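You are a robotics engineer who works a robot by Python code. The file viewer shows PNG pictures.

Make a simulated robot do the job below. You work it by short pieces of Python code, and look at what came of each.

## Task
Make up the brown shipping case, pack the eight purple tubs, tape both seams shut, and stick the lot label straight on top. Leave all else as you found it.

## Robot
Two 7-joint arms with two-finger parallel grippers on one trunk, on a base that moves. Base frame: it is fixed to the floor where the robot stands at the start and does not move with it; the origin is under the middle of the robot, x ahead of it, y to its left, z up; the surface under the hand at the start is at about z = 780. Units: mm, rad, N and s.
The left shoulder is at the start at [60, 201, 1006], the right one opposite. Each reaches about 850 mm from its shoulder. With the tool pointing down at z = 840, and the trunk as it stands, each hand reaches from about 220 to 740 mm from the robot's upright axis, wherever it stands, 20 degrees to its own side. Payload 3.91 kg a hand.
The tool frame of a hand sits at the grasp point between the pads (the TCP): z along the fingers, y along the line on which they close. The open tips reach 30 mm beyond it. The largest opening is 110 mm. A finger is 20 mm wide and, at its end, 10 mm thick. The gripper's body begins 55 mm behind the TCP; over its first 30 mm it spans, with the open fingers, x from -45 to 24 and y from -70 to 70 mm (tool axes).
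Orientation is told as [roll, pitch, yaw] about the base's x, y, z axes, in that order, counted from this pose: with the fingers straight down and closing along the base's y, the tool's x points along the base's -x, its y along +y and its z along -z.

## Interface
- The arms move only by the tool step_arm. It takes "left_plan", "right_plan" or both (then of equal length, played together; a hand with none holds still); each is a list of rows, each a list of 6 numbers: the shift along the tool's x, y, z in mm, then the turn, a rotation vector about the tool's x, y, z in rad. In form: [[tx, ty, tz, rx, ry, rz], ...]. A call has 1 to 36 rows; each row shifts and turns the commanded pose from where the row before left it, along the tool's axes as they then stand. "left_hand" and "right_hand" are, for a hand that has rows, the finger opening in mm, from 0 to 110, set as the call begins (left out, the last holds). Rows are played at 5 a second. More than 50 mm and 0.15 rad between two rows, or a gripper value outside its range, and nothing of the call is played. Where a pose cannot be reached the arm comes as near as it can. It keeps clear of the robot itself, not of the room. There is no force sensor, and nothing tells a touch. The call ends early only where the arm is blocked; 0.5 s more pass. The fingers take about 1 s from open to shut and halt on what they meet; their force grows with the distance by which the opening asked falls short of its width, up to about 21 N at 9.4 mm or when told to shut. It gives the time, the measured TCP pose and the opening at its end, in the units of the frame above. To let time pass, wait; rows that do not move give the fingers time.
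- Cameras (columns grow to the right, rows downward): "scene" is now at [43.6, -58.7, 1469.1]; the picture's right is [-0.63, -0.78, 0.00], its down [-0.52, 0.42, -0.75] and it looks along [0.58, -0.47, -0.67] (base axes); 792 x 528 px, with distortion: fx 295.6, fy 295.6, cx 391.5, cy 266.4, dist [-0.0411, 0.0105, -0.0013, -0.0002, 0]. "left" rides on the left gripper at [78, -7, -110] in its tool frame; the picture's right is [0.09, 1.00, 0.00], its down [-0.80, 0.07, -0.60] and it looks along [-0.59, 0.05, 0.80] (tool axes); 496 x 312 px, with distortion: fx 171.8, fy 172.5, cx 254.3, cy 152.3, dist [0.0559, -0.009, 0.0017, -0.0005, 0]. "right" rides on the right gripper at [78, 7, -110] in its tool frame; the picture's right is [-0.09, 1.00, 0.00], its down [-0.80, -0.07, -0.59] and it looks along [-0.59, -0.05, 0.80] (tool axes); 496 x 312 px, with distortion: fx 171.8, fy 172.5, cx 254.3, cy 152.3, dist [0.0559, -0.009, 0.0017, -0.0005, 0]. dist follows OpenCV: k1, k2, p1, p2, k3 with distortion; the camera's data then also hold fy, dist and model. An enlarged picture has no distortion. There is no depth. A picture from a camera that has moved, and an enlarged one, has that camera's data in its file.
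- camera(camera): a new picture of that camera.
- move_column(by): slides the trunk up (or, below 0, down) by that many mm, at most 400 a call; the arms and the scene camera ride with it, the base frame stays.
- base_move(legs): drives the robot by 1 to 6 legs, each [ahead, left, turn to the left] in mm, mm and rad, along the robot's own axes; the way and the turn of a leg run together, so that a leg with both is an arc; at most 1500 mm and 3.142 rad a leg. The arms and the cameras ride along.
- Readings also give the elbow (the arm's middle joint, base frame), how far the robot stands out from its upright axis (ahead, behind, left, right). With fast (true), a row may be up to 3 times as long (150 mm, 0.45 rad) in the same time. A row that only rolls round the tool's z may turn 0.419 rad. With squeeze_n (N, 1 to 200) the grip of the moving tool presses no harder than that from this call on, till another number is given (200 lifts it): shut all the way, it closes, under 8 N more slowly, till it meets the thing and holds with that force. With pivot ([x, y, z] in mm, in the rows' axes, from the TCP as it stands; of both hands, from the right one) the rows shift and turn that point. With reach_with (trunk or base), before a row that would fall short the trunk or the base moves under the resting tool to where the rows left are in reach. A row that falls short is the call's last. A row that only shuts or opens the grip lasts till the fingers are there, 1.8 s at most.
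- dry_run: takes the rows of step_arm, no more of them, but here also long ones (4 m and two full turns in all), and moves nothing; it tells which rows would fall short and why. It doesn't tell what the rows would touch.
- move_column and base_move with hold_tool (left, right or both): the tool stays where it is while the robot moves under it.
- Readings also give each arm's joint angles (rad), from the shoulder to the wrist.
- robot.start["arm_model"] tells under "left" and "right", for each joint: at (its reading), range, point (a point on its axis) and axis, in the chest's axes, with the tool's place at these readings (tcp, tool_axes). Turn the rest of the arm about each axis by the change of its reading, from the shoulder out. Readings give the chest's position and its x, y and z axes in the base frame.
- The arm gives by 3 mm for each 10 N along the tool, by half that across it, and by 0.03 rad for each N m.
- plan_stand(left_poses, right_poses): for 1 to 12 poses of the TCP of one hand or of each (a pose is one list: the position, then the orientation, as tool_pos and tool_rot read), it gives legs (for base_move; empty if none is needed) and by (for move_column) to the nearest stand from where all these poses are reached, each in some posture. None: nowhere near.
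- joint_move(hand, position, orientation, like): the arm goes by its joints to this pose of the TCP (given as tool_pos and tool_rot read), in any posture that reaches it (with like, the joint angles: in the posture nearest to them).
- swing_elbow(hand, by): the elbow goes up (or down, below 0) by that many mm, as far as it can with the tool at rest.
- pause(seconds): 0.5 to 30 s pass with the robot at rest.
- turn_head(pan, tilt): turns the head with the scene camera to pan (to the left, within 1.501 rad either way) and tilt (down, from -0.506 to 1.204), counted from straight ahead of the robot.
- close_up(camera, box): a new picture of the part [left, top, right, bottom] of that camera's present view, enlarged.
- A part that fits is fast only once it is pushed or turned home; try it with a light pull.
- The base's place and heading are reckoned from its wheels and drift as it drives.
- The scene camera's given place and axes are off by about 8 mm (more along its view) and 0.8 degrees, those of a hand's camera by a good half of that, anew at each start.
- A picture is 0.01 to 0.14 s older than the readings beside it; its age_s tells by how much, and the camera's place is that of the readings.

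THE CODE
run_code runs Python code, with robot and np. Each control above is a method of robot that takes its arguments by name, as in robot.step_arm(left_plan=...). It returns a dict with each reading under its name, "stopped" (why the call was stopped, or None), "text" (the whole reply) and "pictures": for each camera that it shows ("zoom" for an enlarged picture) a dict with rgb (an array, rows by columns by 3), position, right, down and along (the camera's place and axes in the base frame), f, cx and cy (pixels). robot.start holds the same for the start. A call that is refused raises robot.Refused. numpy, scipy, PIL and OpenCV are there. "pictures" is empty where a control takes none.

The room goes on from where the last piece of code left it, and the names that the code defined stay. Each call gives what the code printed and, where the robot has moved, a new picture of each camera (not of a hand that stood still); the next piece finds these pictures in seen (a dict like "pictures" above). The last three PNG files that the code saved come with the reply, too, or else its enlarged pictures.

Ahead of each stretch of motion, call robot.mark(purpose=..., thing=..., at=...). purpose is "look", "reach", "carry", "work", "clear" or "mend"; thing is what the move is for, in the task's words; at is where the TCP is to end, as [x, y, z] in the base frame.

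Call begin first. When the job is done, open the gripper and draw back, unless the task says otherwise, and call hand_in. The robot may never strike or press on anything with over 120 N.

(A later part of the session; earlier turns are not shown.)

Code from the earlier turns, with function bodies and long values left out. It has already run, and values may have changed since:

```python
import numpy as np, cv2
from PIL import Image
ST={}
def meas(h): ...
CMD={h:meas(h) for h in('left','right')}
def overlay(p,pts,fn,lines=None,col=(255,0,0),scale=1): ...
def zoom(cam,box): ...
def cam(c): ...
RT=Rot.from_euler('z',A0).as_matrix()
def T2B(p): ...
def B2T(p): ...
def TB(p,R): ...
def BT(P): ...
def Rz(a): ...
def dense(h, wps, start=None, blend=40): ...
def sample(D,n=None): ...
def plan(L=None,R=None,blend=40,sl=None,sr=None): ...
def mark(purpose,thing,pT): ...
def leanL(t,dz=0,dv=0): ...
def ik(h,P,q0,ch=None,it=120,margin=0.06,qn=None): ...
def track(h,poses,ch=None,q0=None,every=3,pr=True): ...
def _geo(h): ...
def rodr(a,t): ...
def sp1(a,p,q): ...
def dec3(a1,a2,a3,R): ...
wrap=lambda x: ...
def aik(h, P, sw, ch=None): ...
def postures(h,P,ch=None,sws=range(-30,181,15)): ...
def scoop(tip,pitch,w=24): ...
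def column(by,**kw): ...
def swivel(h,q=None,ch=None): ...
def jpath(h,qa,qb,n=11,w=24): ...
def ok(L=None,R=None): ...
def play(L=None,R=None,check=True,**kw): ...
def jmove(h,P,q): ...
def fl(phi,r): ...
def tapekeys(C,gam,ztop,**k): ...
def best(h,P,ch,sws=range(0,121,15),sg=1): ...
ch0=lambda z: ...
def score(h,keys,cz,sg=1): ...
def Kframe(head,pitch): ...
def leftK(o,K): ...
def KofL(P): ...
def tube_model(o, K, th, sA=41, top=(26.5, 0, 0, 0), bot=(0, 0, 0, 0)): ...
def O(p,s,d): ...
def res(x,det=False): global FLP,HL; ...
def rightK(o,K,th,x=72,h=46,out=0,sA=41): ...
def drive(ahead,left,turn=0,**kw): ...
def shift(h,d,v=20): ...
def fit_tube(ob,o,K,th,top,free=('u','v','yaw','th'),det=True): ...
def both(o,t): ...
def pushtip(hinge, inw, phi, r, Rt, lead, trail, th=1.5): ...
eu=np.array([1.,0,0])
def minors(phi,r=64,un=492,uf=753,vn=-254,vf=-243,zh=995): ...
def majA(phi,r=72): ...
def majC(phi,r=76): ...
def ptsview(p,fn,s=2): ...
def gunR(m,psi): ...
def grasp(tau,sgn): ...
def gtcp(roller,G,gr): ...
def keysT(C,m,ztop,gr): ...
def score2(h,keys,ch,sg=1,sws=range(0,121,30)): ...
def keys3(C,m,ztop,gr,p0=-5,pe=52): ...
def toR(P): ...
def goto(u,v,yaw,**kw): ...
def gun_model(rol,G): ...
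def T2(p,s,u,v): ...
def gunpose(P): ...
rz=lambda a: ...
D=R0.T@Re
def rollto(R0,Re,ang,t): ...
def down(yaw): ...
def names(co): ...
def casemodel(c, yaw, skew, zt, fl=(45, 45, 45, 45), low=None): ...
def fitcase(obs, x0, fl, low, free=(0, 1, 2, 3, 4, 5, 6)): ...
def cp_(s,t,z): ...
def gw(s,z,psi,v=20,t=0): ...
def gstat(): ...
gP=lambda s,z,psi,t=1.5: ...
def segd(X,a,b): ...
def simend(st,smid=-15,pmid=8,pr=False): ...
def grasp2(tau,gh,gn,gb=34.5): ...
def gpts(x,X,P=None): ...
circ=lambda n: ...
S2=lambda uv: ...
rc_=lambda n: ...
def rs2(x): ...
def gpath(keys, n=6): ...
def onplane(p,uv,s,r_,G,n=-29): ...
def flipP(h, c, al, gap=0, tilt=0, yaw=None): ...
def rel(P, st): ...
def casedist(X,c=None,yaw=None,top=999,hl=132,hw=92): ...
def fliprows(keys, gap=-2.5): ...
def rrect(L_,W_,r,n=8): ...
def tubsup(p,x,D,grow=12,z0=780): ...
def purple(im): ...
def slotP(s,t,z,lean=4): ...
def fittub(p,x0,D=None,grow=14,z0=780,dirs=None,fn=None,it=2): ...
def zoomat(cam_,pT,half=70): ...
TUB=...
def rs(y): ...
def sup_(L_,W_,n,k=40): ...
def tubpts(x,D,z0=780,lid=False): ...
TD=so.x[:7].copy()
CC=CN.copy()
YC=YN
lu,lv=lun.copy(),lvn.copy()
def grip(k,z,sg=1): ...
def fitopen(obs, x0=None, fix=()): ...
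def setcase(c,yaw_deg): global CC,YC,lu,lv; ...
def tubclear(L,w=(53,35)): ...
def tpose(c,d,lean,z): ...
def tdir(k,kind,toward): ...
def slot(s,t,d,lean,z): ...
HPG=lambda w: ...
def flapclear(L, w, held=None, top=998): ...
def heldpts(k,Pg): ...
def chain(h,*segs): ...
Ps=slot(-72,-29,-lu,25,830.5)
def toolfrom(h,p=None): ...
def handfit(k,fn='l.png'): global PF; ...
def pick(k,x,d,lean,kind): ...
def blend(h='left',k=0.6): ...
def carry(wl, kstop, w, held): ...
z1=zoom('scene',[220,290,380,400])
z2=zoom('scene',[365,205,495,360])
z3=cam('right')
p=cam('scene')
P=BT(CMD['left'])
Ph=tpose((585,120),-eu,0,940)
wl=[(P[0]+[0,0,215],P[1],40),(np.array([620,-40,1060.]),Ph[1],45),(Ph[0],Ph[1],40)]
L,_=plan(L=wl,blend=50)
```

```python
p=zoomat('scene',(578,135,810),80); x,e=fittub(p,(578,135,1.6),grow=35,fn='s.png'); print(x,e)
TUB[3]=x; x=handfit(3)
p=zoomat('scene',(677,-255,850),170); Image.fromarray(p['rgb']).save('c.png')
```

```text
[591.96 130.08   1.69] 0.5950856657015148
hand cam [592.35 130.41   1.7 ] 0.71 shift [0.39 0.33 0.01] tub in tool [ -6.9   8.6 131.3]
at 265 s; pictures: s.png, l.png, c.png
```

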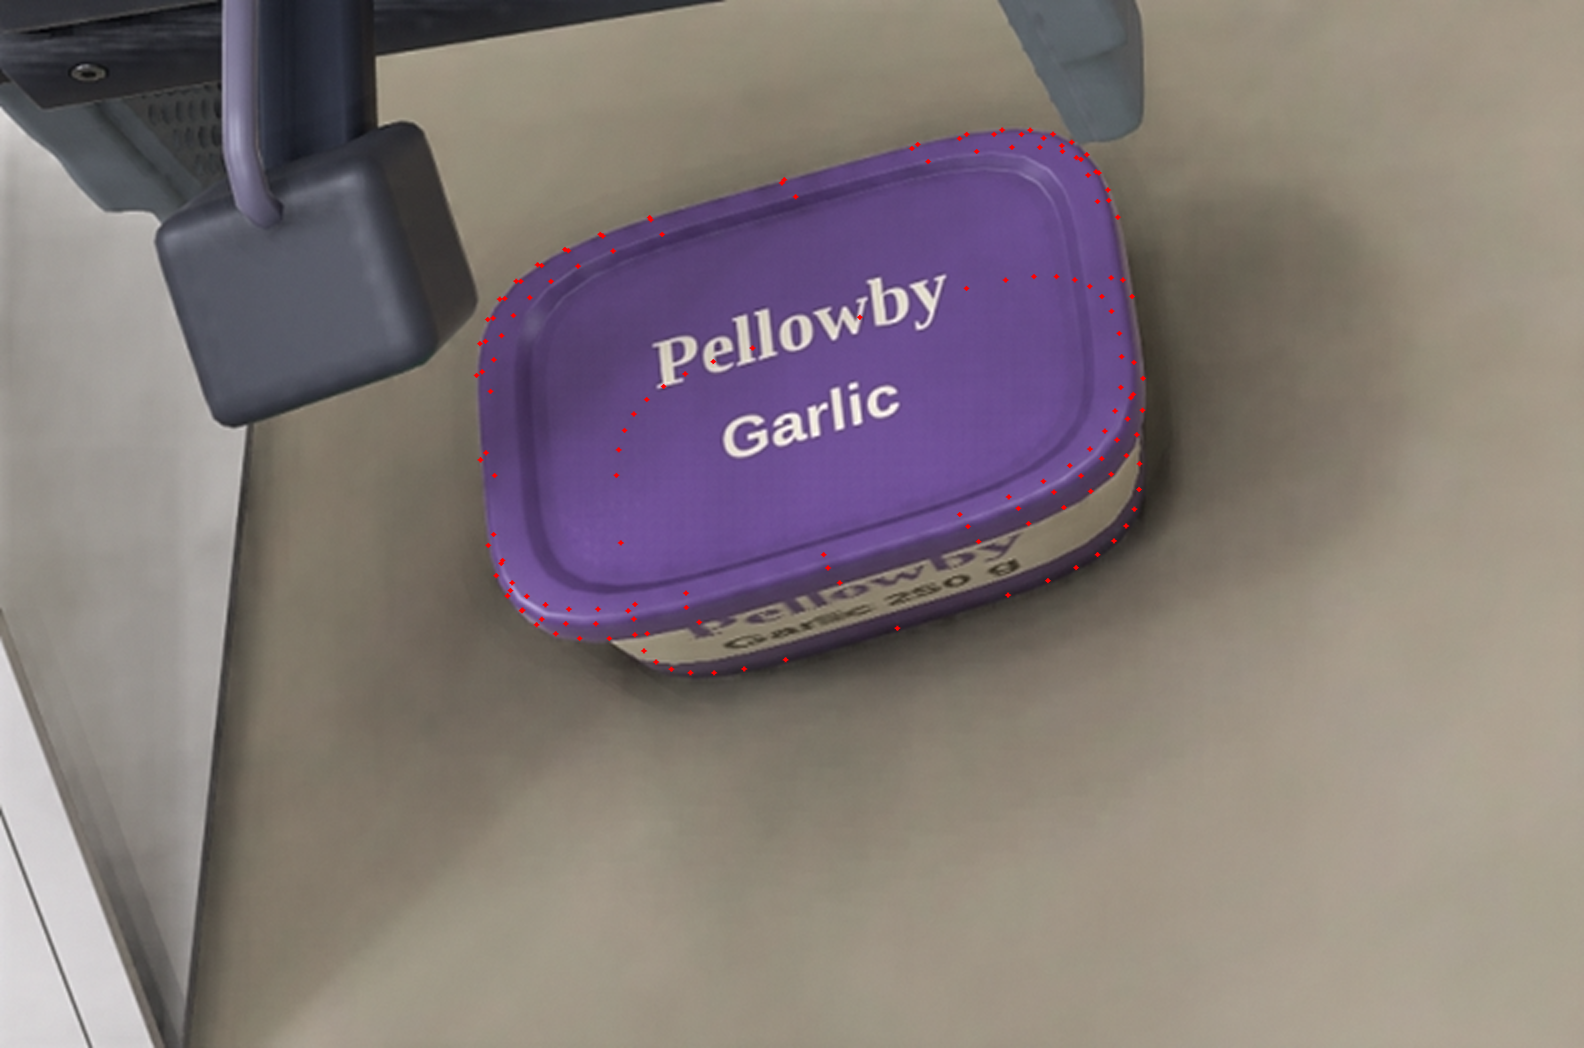

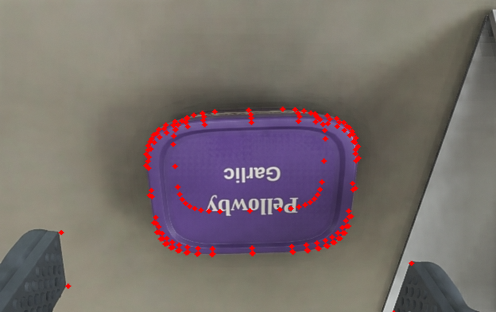

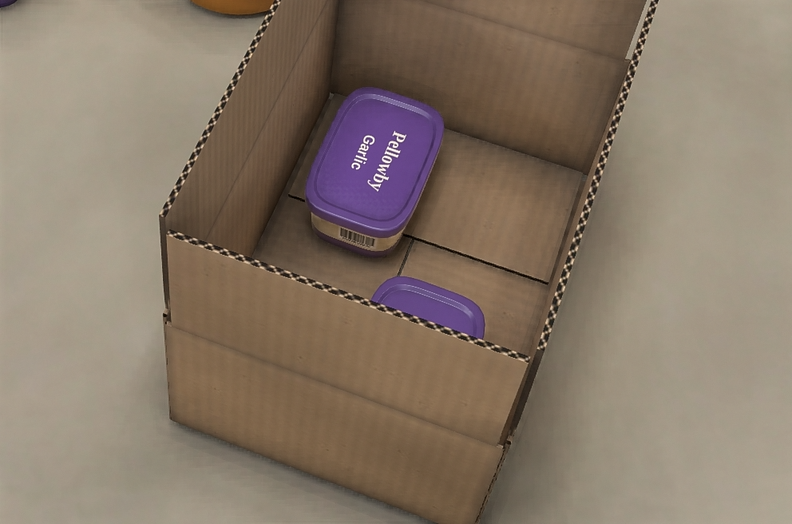

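```python
TUB[3]=x
def pick(k,x,d,lean,kind,z=824):
    TUB[k]=x; d=tdir(k,kind,d); Pg=tpose(TUB[k],d,lean,z); CMD['left']=(PF[0],CMD['left'][1])
    wl=[(Pg[0]+[0,0,25],Pg[1],8),(*Pg,10)] if kind=='L' else [(*Pg,14)]
    L,_=plan(L=wl,blend=3); mark('reach','purple tub',Pg[0]); play(L,quiet=True)
    e=BT(meas('left'))[0]-Pg[0]; print('at tub, err',e.round(1))
    if e[2]>4: raise RuntimeError('finger on the lid?')
    play([CMD['left']],lw=0,quiet=True); print('width',ST['left_width']); return Pg
d=tdir(3,'L',-eu); Pg=tpose(TUB[3],d,0,819); held=heldpts(3,Pg)
for t_,ln in((-40,0),(-42,0),(-44,-3),(-44,-5)):
    Ps=slot(54,t_,lv,ln,825.5)
    L=[TB((Ps[0]+[0,0,dz],Ps[1])) for dz in(0,20,50,80,110,140,170,200,230)]
    print(t_,ln,flapclear(L,106,held),flapclear(L,110))
Ps=slot(54,-41,lv,0,825.5)
D=dense('left',[(Pg[0]+[0,0,120],Pg[1],30),(np.r_[Pg[0][:2]+[20,-50],1085],Pg[1]@Rz(0.4),45),(Ps[0]+[0,0,240],Ps[1],45),(Ps[0]+[0,0,60],Ps[1],35),(*Ps,12)],Pg,45); L=sample(D); print(flapclear(L,106,held)); _=track('left',L)
```

```text
Traceback (most recent call last):
  File "code169", line 13, in <module>
    L=[TB((Ps[0]+[0,0,dz],Ps[1])) for dz in(0,20,50,80,110,140,170,200,230)]
       ~~^^^^^^^^^^^^^^^^^^^^^^^^
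TypeError: TB() missing 1 required positional argument: 'R'
at 265 s; pictures: none, as the robot has not moved
```

```python
for t_,ln in((-40,0),(-42,0),(-44,-3),(-44,-5)):
    Ps=slot(54,t_,lv,ln,825.5)
    L=[TB(Ps[0]+[0,0,dz],Ps[1]) for dz in(0,20,50,80,110,140,170,200,230)]
    print(t_,ln,flapclear(L,106,held),flapclear(L,110))
Ps=slot(54,-41,lv,0,825.5)
D=dense('left',[(Pg[0]+[0,0,120],Pg[1],30),(np.r_[Pg[0][:2]+[20,-50],1085],Pg[1]@Rz(0.4),45),(Ps[0]+[0,0,240],Ps[1],45),(Ps[0]+[0,0,60],Ps[1],35),(*Ps,12)],Pg,45); L=sample(D); print(flapclear(L,106,held)); _=track('left',L)
```

```text
-40 0 [3, 3, 3, 3, 7, 7, 10, 19, 28] [3, 3, 3, 3, 5, 5, 8, 18, 45]
-42 0 [1, 1, 1, 1, 7, 7, 10, 18, 26] [1, 1, 1, 1, 5, 5, 8, 18, 45]
-44 -3 [3, 3, 3, 3, 7, 7, 9, 14, 25] [3, 3, 3, 3, 5, 5, 8, 17, 45]
-44 -5 [6, 6, 6, 6, 7, 7, 9, 13, 25] [5, 5, 5, 5, 5, 5, 8, 17, 45]
[170, 170, 170, 166, 154, 141, 131, 115, 93, 67, 44, 30, 29, 29, 29, 29, 30, 44, 60, 46, 27, 14, 7, 7, 2, 2, 2, 2, 2, 2, 2]
0 [ 0.04  0.54 -0.34  2.31 -0.69  0.26  0.74] elb [ 528.  176. 1373.] wr [ 592.  130. 1071.] 
3 [ 0.04  0.21 -0.18  2.3  -0.54  0.62  0.62] elb [ 433.  214. 1412.] wr [ 594.  127. 1159.] 
6 [-0.09  0.04 -0.    2.08 -0.4   1.09  0.31] elb [ 377.  228. 1421.] wr [ 611.   80. 1276.] 
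9 [-0.2   0.22  0.11  1.92 -0.39  1.15  0.12] elb [ 428.  198. 1418.] wr [ 630.   -3. 1290.] 
12 [-0.28  0.44  0.22  1.72 -0.43  1.2  -0.11] elb [ 484.  149. 1404.] wr [ 649.  -90. 1289.] 
15 [-0.35  0.68  0.31  1.45 -0.5   1.29 -0.4 ] elb [ 530.   89. 1375.] wr [ 668. -177. 1289.] 
18 [-0.43  0.93  0.38  1.09 -0.58  1.44 -0.76] elb [ 559.   17. 1331.] wr [ 687. -264. 1289.] 
21 [-0.47  1.15  0.4   0.87 -0.64  1.44 -1.01] elb [ 573.  -37. 1280.] wr [ 699. -319. 1241.] 
24 [-0.42  1.27  0.37  0.97 -0.69  1.23 -0.97] elb [ 590.  -46. 1243.] wr [ 699. -319. 1138.] 
27 [-0.4   1.35  0.34  0.98 -0.72  1.13 -0.96] elb [ 597.  -55. 1215.] wr [ 699. -319. 1084.] 
30 [-0.39  1.42  0.32  0.96 -0.73  1.08 -0.95] elb [ 601.  -62. 1195.] wr [ 699. -319. 1049.]
at 265 s; pictures: none, as the robot has not moved
```

```python
d=tdir(3,'L',-eu); Ph=tpose(TUB[3],d,-4,858); blend()
L,_=plan(L=[(*Ph,30)]); mark('mend','purple tub',Ph[0]); play(L); x=handfit(3)
```

```text
left T [591.5 130.4 873.4] z [ 0.07  0.   -1.  ] x [-0.99 -0.12 -0.07] w 109.9 | err [ 0.4  0.1 -2.6] [-0.004, -0.002, -0.004] 
   q [-0.077, 0.524, -0.461, 2.375, -0.808, 0.152, 0.874] elb [ 519.  159. 1383.]
t 266.3 stopped None chest [ 219.91  -56.48 1102.9 ]
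hand cam [591.96 130.62   1.7 ] 1.95 shift [-0.39  0.21  0.  ] tub in tool [ 3.   0.8 48.6]
at 266 s; pictures: scene, left, l.png
```

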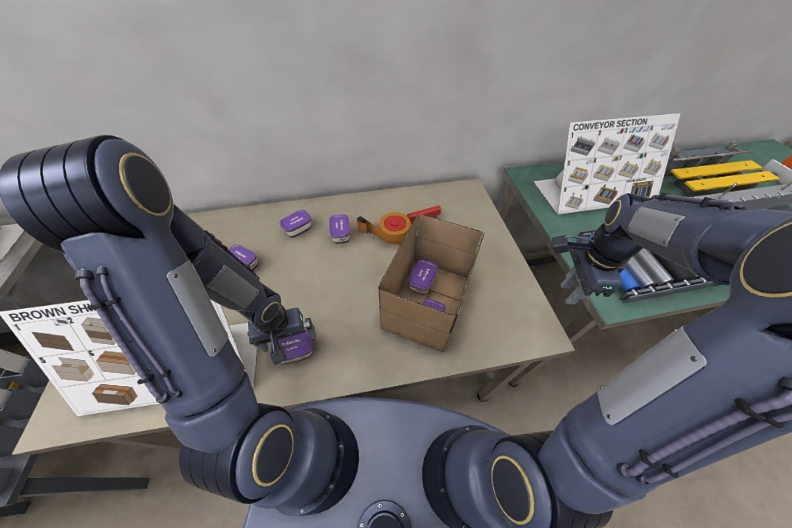

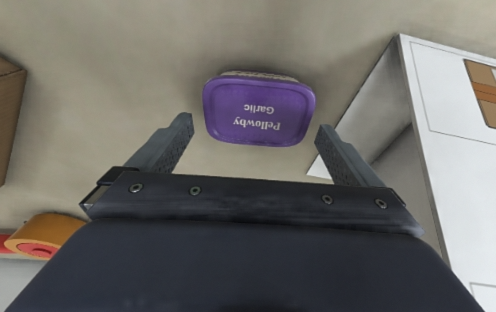

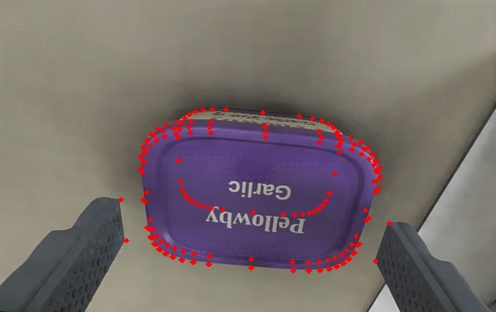

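```python
x=handfit(3); print(PF[0]@RT)
Pg=tpose(x,tdir(3,'L',-eu),-4,818); L,_=plan(L=[(*Pg,8)]); _=track('left',L,every=1); ok(L); print(robot.start['arm_model']['left'])
```

```text
hand cam [591.96 130.61   1.7 ] 1.93 shift [-0.39  0.2   0.  ] tub in tool [ 3.   0.8 48.6]
[591.54 129.75 872.69]
0 [-0.08  0.54 -0.47  2.37 -0.81  0.14  0.88] elb [ 523.  156. 1380.] wr [ 577.  128. 1074.] 
1 [-0.09  0.58 -0.49  2.37 -0.82  0.11  0.89] elb [ 531.  149. 1375.] wr [ 577.  129. 1067.] 
2 [-0.1   0.61 -0.51  2.36 -0.82  0.07  0.9 ] elb [ 539.  142. 1370.] wr [ 577.  129. 1060.] 
3 [-0.11  0.65 -0.53  2.36 -0.82  0.04  0.91] elb [ 546.  135. 1364.] wr [ 577.  129. 1054.] 
4 [-0.12  0.68 -0.55  2.35 -0.82  0.01  0.92] elb [ 554.  127. 1358.] wr [ 577.  129. 1047.] 
5 [-0.13  0.72 -0.57  2.35 -0.82 -0.03  0.92] elb [ 561.  120. 1352.] wr [ 577.  129. 1040.] 
{'at': [-0.67771, 0.62692, -0.0843, 1.44025, -0.24696, 1.28718, 0.699], 'range': [[-2.25147, 2.25147], [-1.46608, 2.05949], [-2.56563, 2.56563], [0.03491, 2.6529], [-2.86234, 2.86234], [-2.00713, 2.00713], [-3.00197, 3.00197]], 'point': [[58.8, 147.0, -151.0], [58.5, 202.4, 0.1], [104.7, 195.6, 90.1], [212.6, 179.7, 300.1], [286.0, 118.0, 272.4], [442.1, -13.1, 213.5], [442.2, -13.2, 143.5]], 'axis': [[-0.0014, 0.3438, 0.9391], [0.6274, 0.7315, -0.2669], [-0.4557, 0.067, -0.8876], [0.572, 0.7861, -0.2343], [-0.7355, 0.618, 0.2777], [0.6434, 0.7655, 0.0006], [-0.002, 0.001, 1.0]], 'slides': [False, False, False, False, False, False, False], 'tcp': [442.5, -13.3, 8.5], 'tool_axes': [[-1.0, -0.0001, -0.002], [-0.0001, 1.0, -0.001], [0.002, -0.001, -1.0]]}
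at 266 s; pictures: scene, l.png
```

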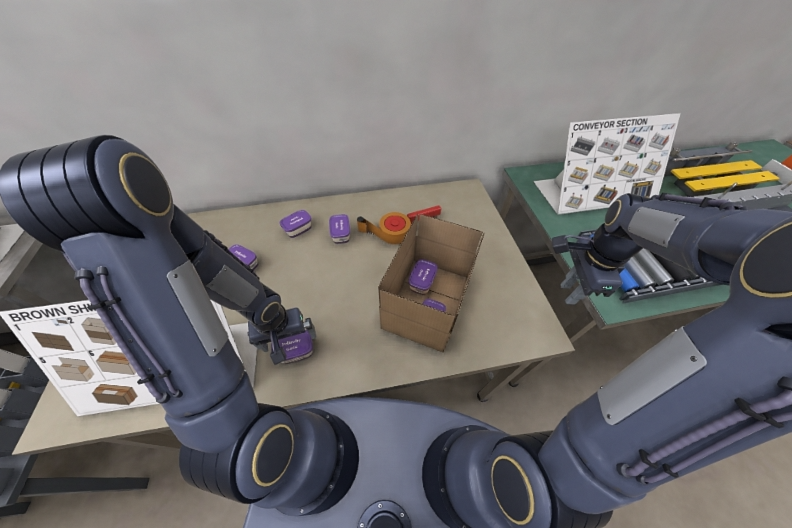

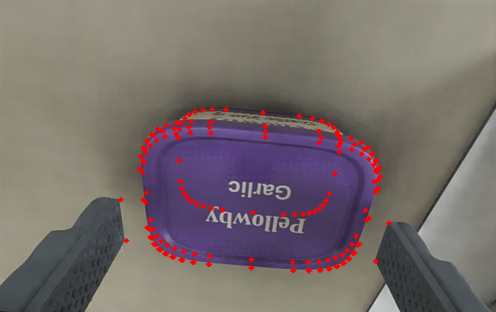

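```python
Pg=pick(3,x,-eu,-4,'L',818); held=heldpts(3,Pg)
Ps=slot(54,-43,lv,-4,824.5)
wl=[(Pg[0]+[0,0,20],Pg[1],12),(Pg[0]+[0,0,120],Pg[1],30)]
L,_=plan(L=wl,blend=5); mark('carry','purple tub',Ps[0]); play(L)
```

```text
at tub, err [-0.2  0.4 -0.5]
width 105.6
left T [590.8 129.7 955.5] z [ 0.07  0.01 -1.  ] x [-0.99 -0.13 -0.07] w 105.6 | err [ 0.1 -0.8 -0.5] [-0.001, -0.001, -0.001] 
   q [-0.007, 0.168, -0.239, 2.363, -0.628, 0.548, 0.703] elb [ 419.  214. 1418.]
t 270.3 stopped None chest [ 220.13  -56.53 1103.4 ]
at 270 s; pictures: scene, left
```

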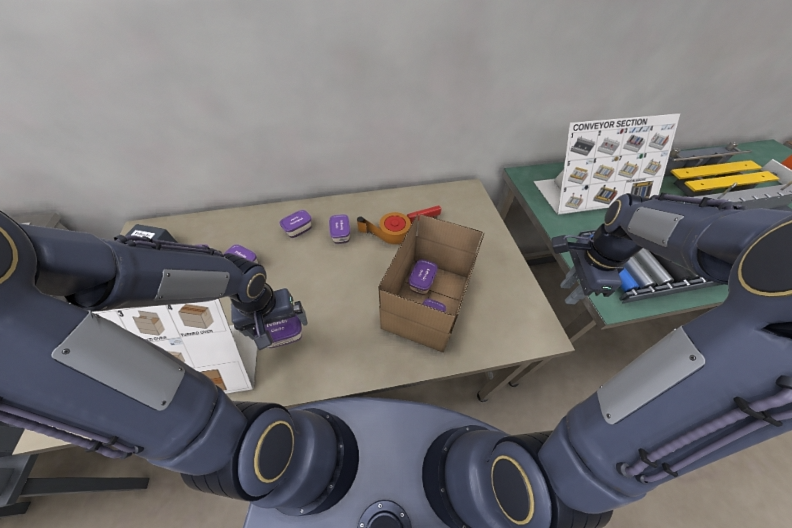

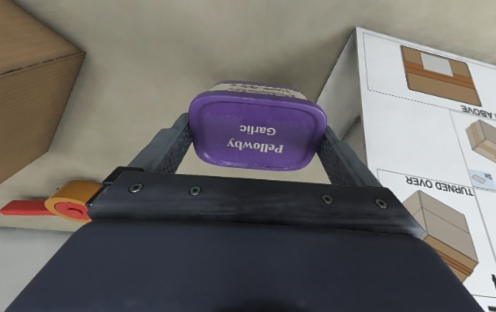

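```python
def carry(wl,kstop,w,held):
    L,_=plan(L=wl[:kstop+1],blend=45); print(flapclear(L,w,held)); mark('carry','purple tub',wl[-1][0]); play(L); blend()
    if ST['left_width']<w-8: raise RuntimeError('tub lost')
    L,_=plan(L=wl[kstop+1:],blend=5); play(L)
P=BT(CMD['left'])
wl=[(np.r_[Pg[0][:2]+[15,-60],1080],Rz(-0.45)@Pg[1],38),(Ps[0]+[0,0,238],Ps[1],40),(Ps[0]+[0,0,75],Ps[1],32),(Ps[0]+[0,0,15],Ps[1],20),(*Ps,8)]
L,_=plan(L=wl[:3],blend=45); print(flapclear(L,106,held)); _=track('left',L,every=5)
carry(wl,2,106,held)
```

```text
[154, 139, 130, 119, 104, 82, 58, 38, 26, 26, 26, 26, 26, 26, 33, 48, 56, 43, 29, 17, 8, 7, 7, 6]
0 [-0.04  0.1  -0.17  2.31 -0.55  0.69  0.59] elb [ 396.  222. 1420.] wr [ 580.  115. 1192.] 
5 [-0.23  0.12  0.04  2.03 -0.4   1.05  0.17] elb [ 400.  213. 1422.] wr [ 607.   24. 1285.] 
10 [-0.32  0.45  0.19  1.73 -0.41  1.11 -0.2 ] elb [ 485.  141. 1405.] wr [ 644.  -99. 1285.] 
15 [-0.4   0.83  0.33  1.26 -0.48  1.3  -0.68] elb [ 549.   47. 1352.] wr [ 683. -227. 1285.] 
20 [-0.44  1.15  0.37  0.93 -0.57  1.33 -1.03] elb [ 579.  -30. 1278.] wr [ 707. -308. 1215.] 
23 [-0.4   1.27  0.33  1.   -0.61  1.14 -1.01] elb [ 595.  -42. 1240.] wr [ 707. -308. 1122.] 
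[154, 139, 130, 119, 104, 82, 58, 38, 26, 26, 26, 26, 26, 26, 33, 48, 56, 43, 29, 17, 8, 7, 7, 6]
left T [ 695.3 -319.1  919.3] z [-0.03 -0.06 -1.  ] x [ 0.55  0.83 -0.06] w 105.6 | err [-3.5  0.6  1.8] [0.002, -0.009, -0.001] 
   q [-0.415, 1.248, 0.307, 1.04, -0.599, 1.121, -1.002] elb [ 591.  -40. 1250.]
t 276.2 stopped None chest [ 220.81  -56.75 1102.9 ]
left T [ 699.  -320.   843.8] z [-0.03 -0.05 -1.  ] x [ 0.55  0.83 -0.06] w 105.6 | err [ 0.2 -0.3  1.3] [0.005, -0.009, -0.001] 
   q [-0.389, 1.384, 0.271, 1.009, -0.627, 1.005, -1.007] elb [ 601.  -57. 1207.]
t 277.6 stopped None chest [ 220.93  -56.82 1102.9 ]
at 278 s; pictures: scene, left
```

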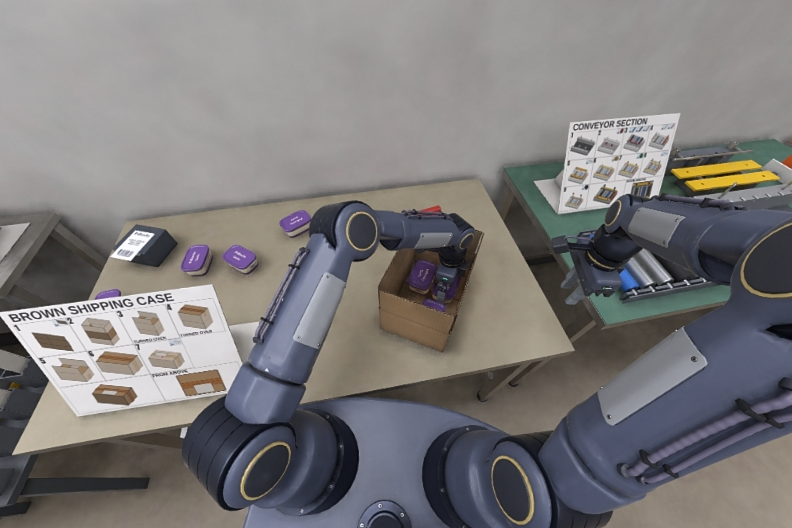

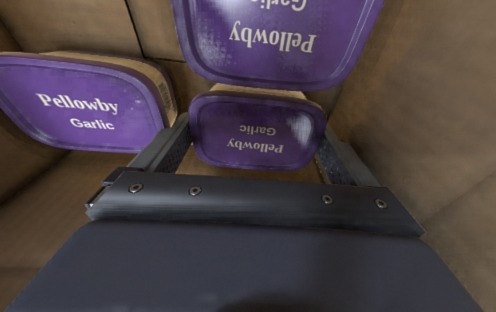

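```python
p=zoomat('scene',(*TUB[4][:2],810),80); x,e=fittub(p,TUB[4],grow=45,fn='s.png'); print(x,e); TUB[4]=x
d=tdir(4,'L',(-1,1,0)); Ph=tpose(x,d,-7,860); P=BT(CMD['left'])
wl=[(P[0]+[0,0,30],P[1],14),(P[0]+[0,0,215],P[1],40),(np.r_[Ph[0][:2]+[-60,-150],1040],Ph[1],45),(Ph[0]+[0,0,40],Ph[1],40),(*Ph,25)]
L,_=plan(L=wl,blend=50); print(flapclear(L,110)); _=track('left',L,every=4); ok(L)
```

```text
[920.97 299.48   0.88] 0.5270992078522218
[5, 5, 5, 5, 5, 11, 30, 39, 26, 21, 29, 60, 97, 136, 176, 216, 258, 295, 326, 357, 389, 420, 434, 435]
0 [-0.39  1.37  0.28  1.   -0.62  1.04 -1.02] elb [ 601.  -55. 1210.] wr [ 707. -308. 1061.] 
4 [-0.44  1.17  0.34  0.96 -0.56  1.28 -1.03] elb [ 581.  -33. 1273.] wr [ 707. -308. 1194.] 
8 [-0.29  0.86  0.3   1.2  -0.49  1.26 -0.85] elb [ 572.   59. 1334.] wr [ 739. -193. 1258.] 
12 [-0.02  0.63  0.17  1.4  -0.42  1.13 -0.68] elb [ 551.  152. 1360.] wr [ 787.  -20. 1251.] 
16 [ 0.24  0.59  0.03  1.29 -0.32  1.11 -0.58] elb [ 548.  204. 1351.] wr [ 834.  147. 1242.] 
20 [ 0.51  0.83  0.03  0.99 -0.26  1.09 -0.83] elb [ 596.  245. 1277.] wr [ 882.  273. 1157.] 
23 [ 0.61  1.03  0.03  0.79 -0.24  1.07 -0.93] elb [ 621.  262. 1210.] wr [ 900.  317. 1081.]
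at 278 s; pictures: scene, s.png
```

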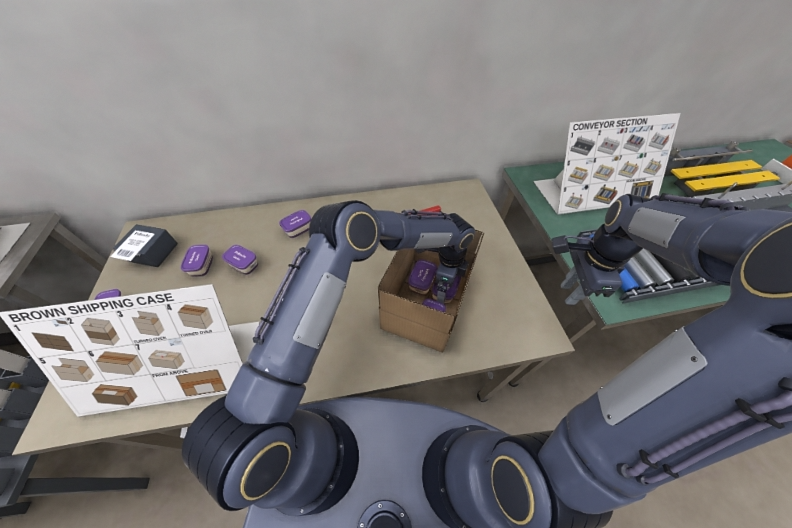

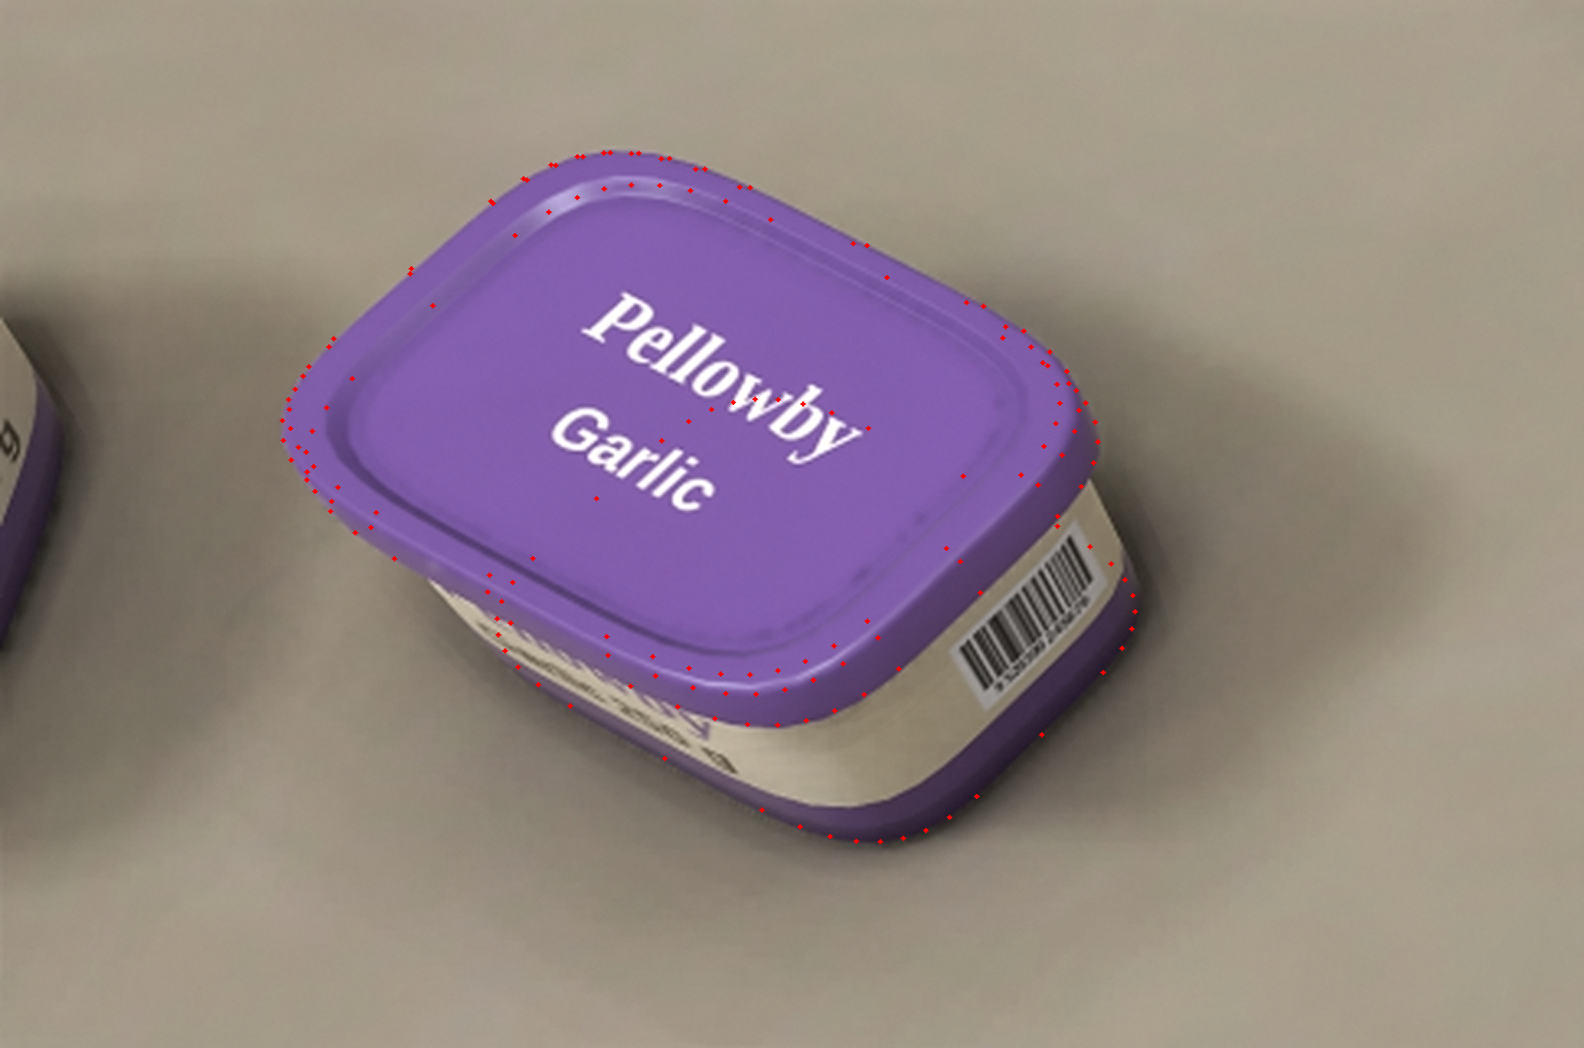

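```python
mark('clear','purple tub',P[0]+[0,0,215]); play([CMD['left']],lw=110,quiet=True)
mark('reach','purple tub',Ph[0]); play(L); x=handfit(4)
p=zoomat('scene',(677,-255,850),170); Image.fromarray(p['rgb']).save('c.png')
```

```text
left T [919.4 301.8 879.2] z [ 0.1  -0.08 -0.99] x [-0.77  0.63 -0.13] w 109.9 | err [0.1 1.  1.3] [-0.0, -0.005, 0.003] 
   q [0.602, 1.016, 0.021, 0.808, -0.23, 1.056, -0.934] elb [ 620.  262. 1216.]
t 283.7 stopped None chest [ 221.12  -55.63 1102.8 ]
hand cam [921.55 301.56   0.89] 0.98 shift [0.58 2.08 0.01] tub in tool [ 5.3  0.4 55.1]
at 284 s; pictures: scene, left, l.png, c.png
```

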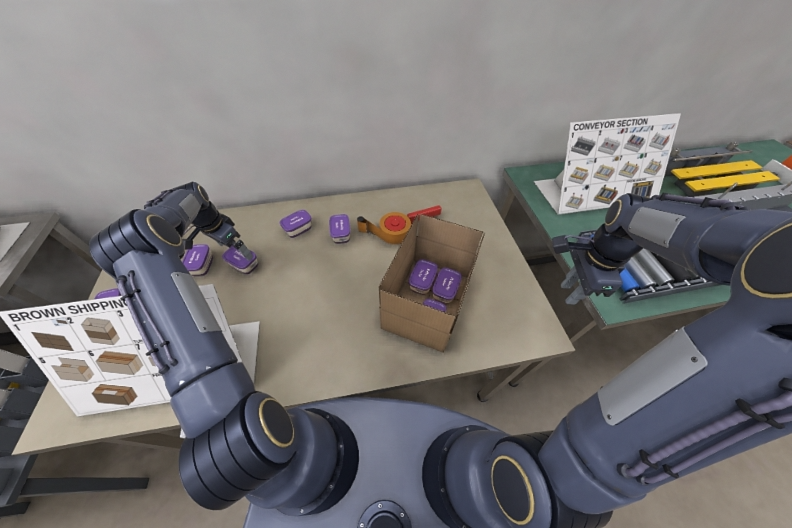

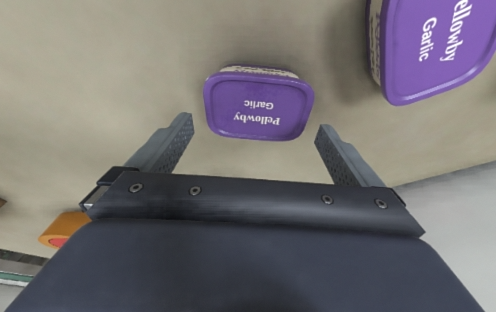

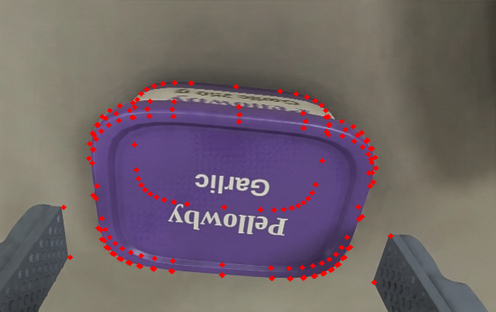

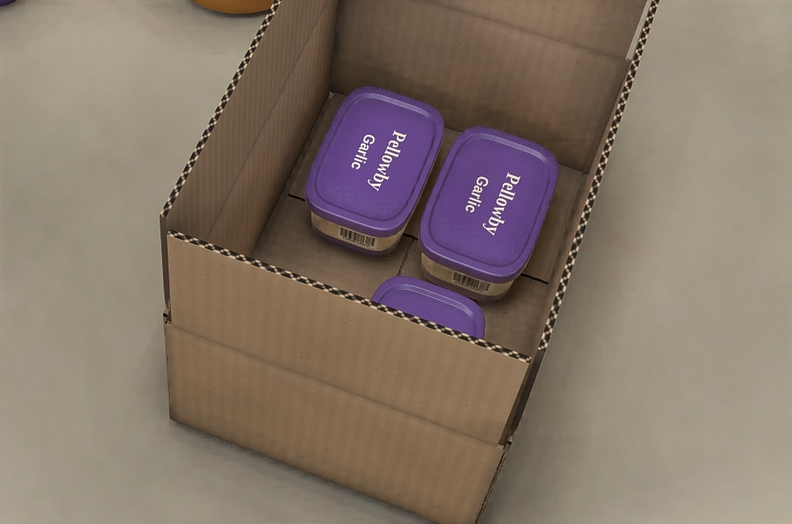

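```python
p=zoomat('scene',(677,-255,850),170)
X=np.vstack([tubpts([*cp_(s,t,0)[:2],YC],TD,788,lid=True) for s,t in((57.5,36),(54,-43),(-71,-30))]+[[T2B(cp_(s,t,z)) for s in(-129,129) for t in(-88.5,88.5) for z in(788,837,906,997)]])
overlay(p,X,'c.png',scale=2)
Pg=tpose(x,tdir(4,'L',(-1,1,0)),-7,819); TUB[4]=x; held=heldpts(4,Pg)
for s_,t_ in((-58,45),(-60,45),(-60,47)):
    Ps=slot(s_,t_,-lv,-7,825.5); L=[TB(Ps[0]+[0,0,dz],Ps[1]) for dz in(0,20,50,80,110,140,170,200,230)]
    print(s_,t_,flapclear(L,106,held),flapclear(L,110))
```

```text
-58 45 [3, 3, 3, 3, 3, 3, 6, 15, 24] [1, 1, 1, 1, 1, 1, 5, 15, 44]
-60 45 [1, 1, 1, 1, 1, 1, 5, 15, 24] [-1, -1, -1, -1, -1, -1, 4, 14, 43]
-60 47 [1, 1, 1, 1, 1, 1, 5, 13, 23] [-1, -1, -1, -1, -1, -1, 4, 14, 43]
at 284 s; pictures: c.png
```

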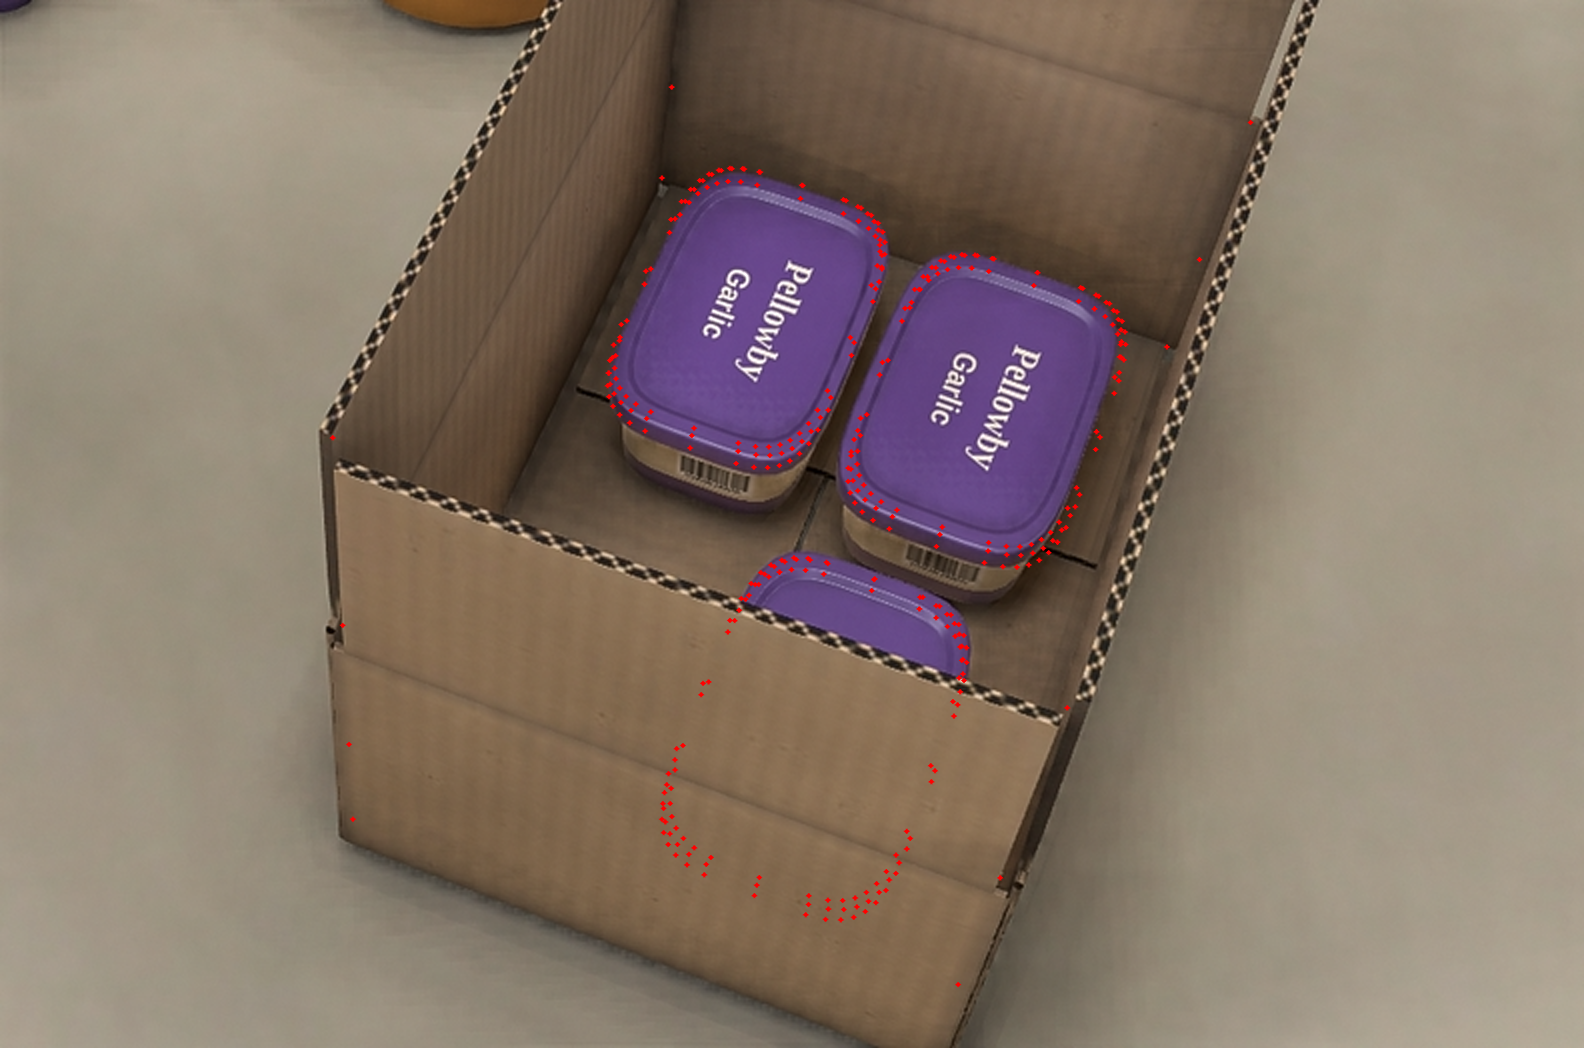

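```python
Pg=pick(4,x,(-1,1,0),-7,'L',819); held=heldpts(4,Pg)
Pe=slot(-54,45,-lv,-7,825.5); Ps=slot(-60,46,-lv,-7,825.5)
wl=[(Pg[0]+[0,0,20],Pg[1],12),(Pg[0]+[-10,-20,130],Pg[1],32),(np.r_[780,20,1080.],Rz(0.9)@Pg[1],42),(Pe[0]+[0,0,240],Pe[1],42),(Pe[0]+[0,0,62],Pe[1],30)]
L,_=plan(L=wl,blend=45); print(flapclear(L,106,held)); _=track('left',L,every=5); 
mark('carry','purple tub',Ps[0]); play(L)
p=cam('left'); PF=toolfrom('left',p); print((B2T(PF[0]+PF[1][:,2]*18)-np.r_[CC,0])@Rz(YC))
Image.fromarray(zoom('left',[90,0,420,208])['rgb']).resize((992,624),Image.BICUBIC).save('l.png')
```

```text
at tub, err [ 3.3 -1.9  2.5]
width 105.6
[439, 437, 430, 424, 410, 378, 339, 301, 264, 230, 199, 168, 135, 97, 61, 31, 27, 22, 13, 12, 7, 7, 7, 7]
0 [ 0.62  1.08  0.02  0.77 -0.23  1.03 -0.93] elb [ 627.  263. 1193.] wr [ 900.  319. 1052.] 
5 [ 0.45  0.75 -0.02  1.06 -0.24  1.09 -0.67] elb [ 582.  236. 1301.] wr [ 871.  261. 1186.] 
10 [-0.1   0.49 -0.2   1.49 -0.33  1.04  0.39] elb [ 511.  162. 1388.] wr [ 781.   72. 1261.] 
15 [-0.63  0.58 -0.27  1.54 -0.32  1.16  1.49] elb [ 476.   76. 1405.] wr [ 686. -122. 1285.] 
20 [-0.77  0.83 -0.29  1.55 -0.24  1.01  1.96] elb [ 482.  -10. 1376.] wr [ 642. -210. 1198.] 
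23 [-0.72  1.   -0.29  1.6  -0.24  0.79  1.98] elb [ 507.  -47. 1338.] wr [ 642. -210. 1109.] 
left T [ 657.5 -190.   905.1] z [ 0.07  0.11 -0.99] x [-0.55 -0.82 -0.13] w 105.6 | err [ 1.7 -0.6 -0.3] [0.005, -0.005, -0.004] 
   q [-0.698, 1.0, -0.262, 1.599, -0.288, 0.789, 2.011] elb [ 509.  -43. 1340.]
t 292.9 stopped None chest [ 221.56  -57.59 1104.2 ]
[-52.73  46.62 887.03]
at 293 s; pictures: scene, left, l.png
```

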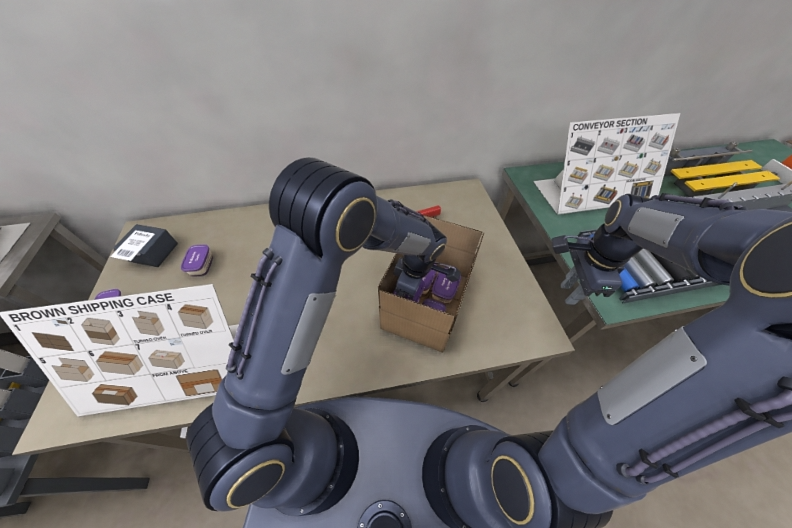

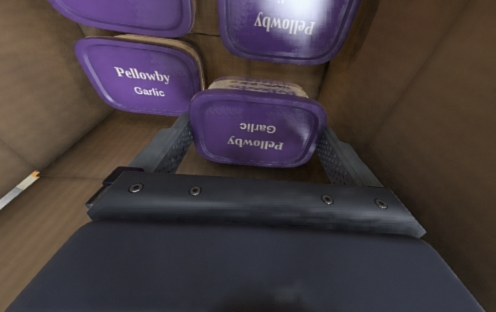

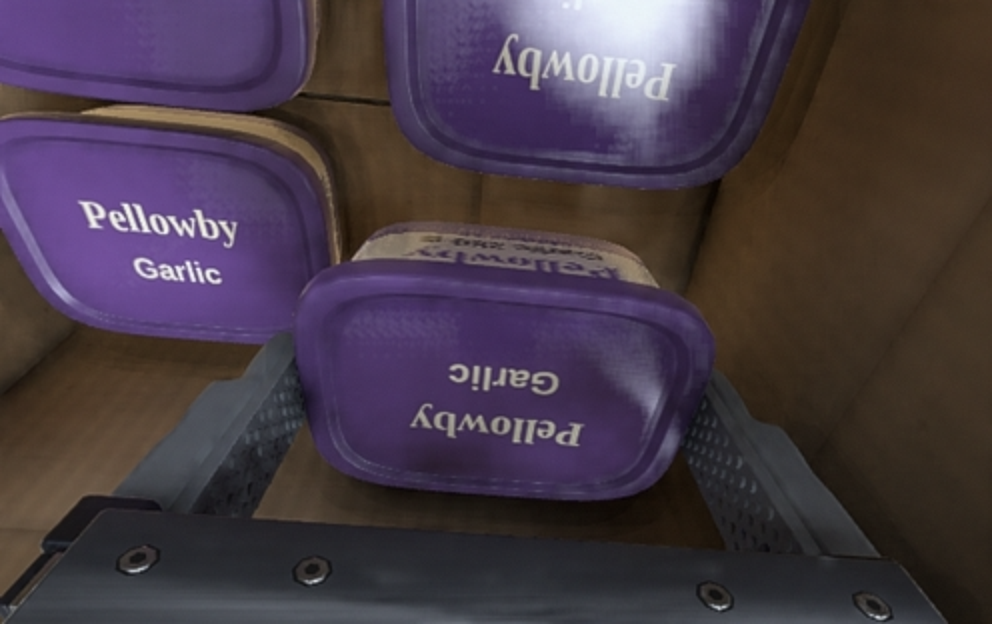

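```python
blend('left',0.8)
wl=[(*slot(-61,46,-lv,-7,862),12),(*slot(-61,46,-lv,-7,840),10),(*slot(-59,46,-lv,-7,827),7)]
L,_=plan(L=wl,blend=5); play(L)
p=cam('left'); PF=toolfrom('left',p); print((B2T(PF[0]+PF[1][:,2]*18)-np.r_[CC,0])@Rz(YC))
Image.fromarray(zoom('left',[90,0,420,208])['rgb']).resize((992,624),Image.BICUBIC).save('l.png')
```

```text
left T [ 652.4 -186.8  845.5] z [ 0.07  0.11 -0.99] x [-0.55 -0.82 -0.13] w 105.6 | err [ 0.1 -1.   0.6] [0.006, -0.004, -0.004] 
   q [-0.677, 1.126, -0.278, 1.609, -0.288, 0.653, 2.032] elb [ 523.  -70. 1308.]
t 294.5 stopped None chest [ 221.34  -57.54 1104.3 ]
[-59.49  45.36 828.28]
at 295 s; pictures: scene, left, l.png
```

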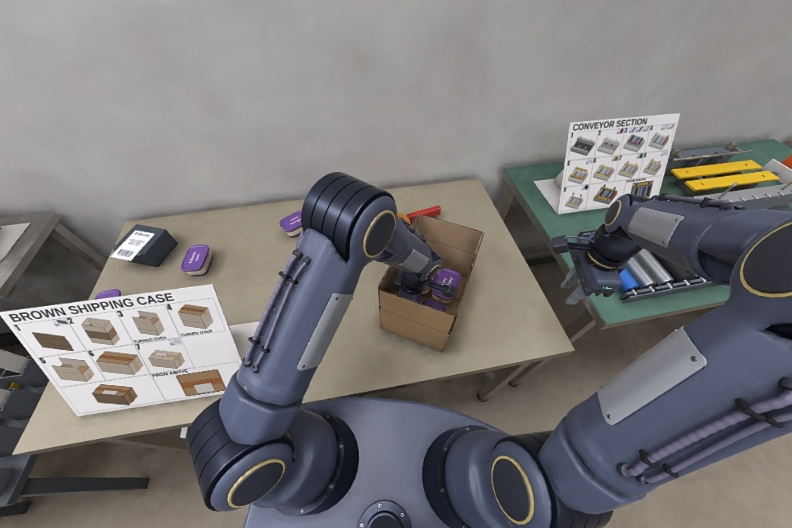

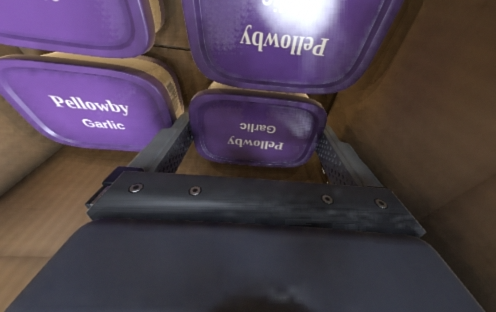

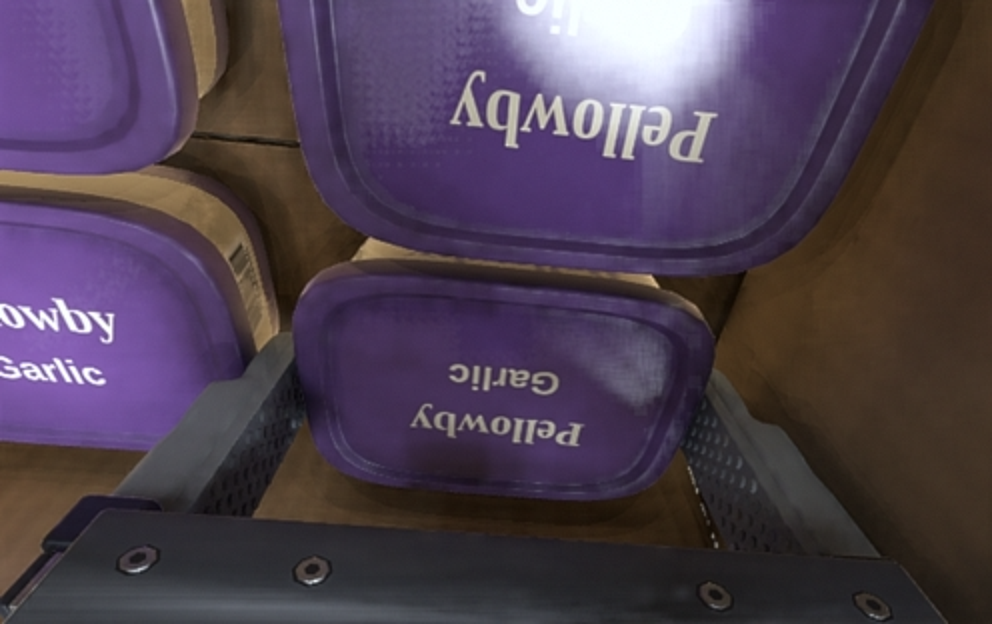

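```python
Pr=slot(-57.5,46,-lv,-7,827); mark('clear','purple tub',Pr[0]+[0,0,225]); play([TB(*Pr)]*3,lw=110,quiet=True); print(ST['left_width'])
Pu=slot(-55,44,-lv,-7,1045)
Pe=(np.array([690,-40,1085.]),down(-0.35))
L,_=plan(L=[(Pr[0]+[0,0,30],Pr[1],14),(*Pu,40),(*Pe,45)],blend=30); print(flapclear(L,110)); print(Pe[1].round(2)); _=track('left',L,every=4)
```

```text
109.7
[2, 2, 2, 2, 3, 8, 28, 35, 38, 43, 44, 44, 46, 48, 50, 56, 63]
[[-0.94  0.34  0.  ]
 [ 0.34  0.94  0.  ]
 [ 0.    0.   -1.  ]]
0 [-0.68  1.1  -0.27  1.61 -0.28  0.68  2.02] elb [ 524.  -64. 1314.] wr [ 640. -207. 1062.] 
4 [-0.75  0.85 -0.26  1.58 -0.27  0.96  1.98] elb [ 489.  -12. 1374.] wr [ 640. -209. 1185.] 
8 [-0.7   0.64 -0.2   1.56 -0.31  1.16  1.67] elb [ 474.   48. 1403.] wr [ 648. -175. 1271.] 
12 [-0.51  0.5  -0.1   1.66 -0.35  1.14  1.05] elb [ 478.  107. 1410.] wr [ 667. -106. 1281.] 
16 [-0.3   0.4  -0.02  1.69 -0.36  1.18  0.38] elb [ 475.  152. 1410.] wr [ 690.  -40. 1290.]
at 295 s; pictures: scene, left
```

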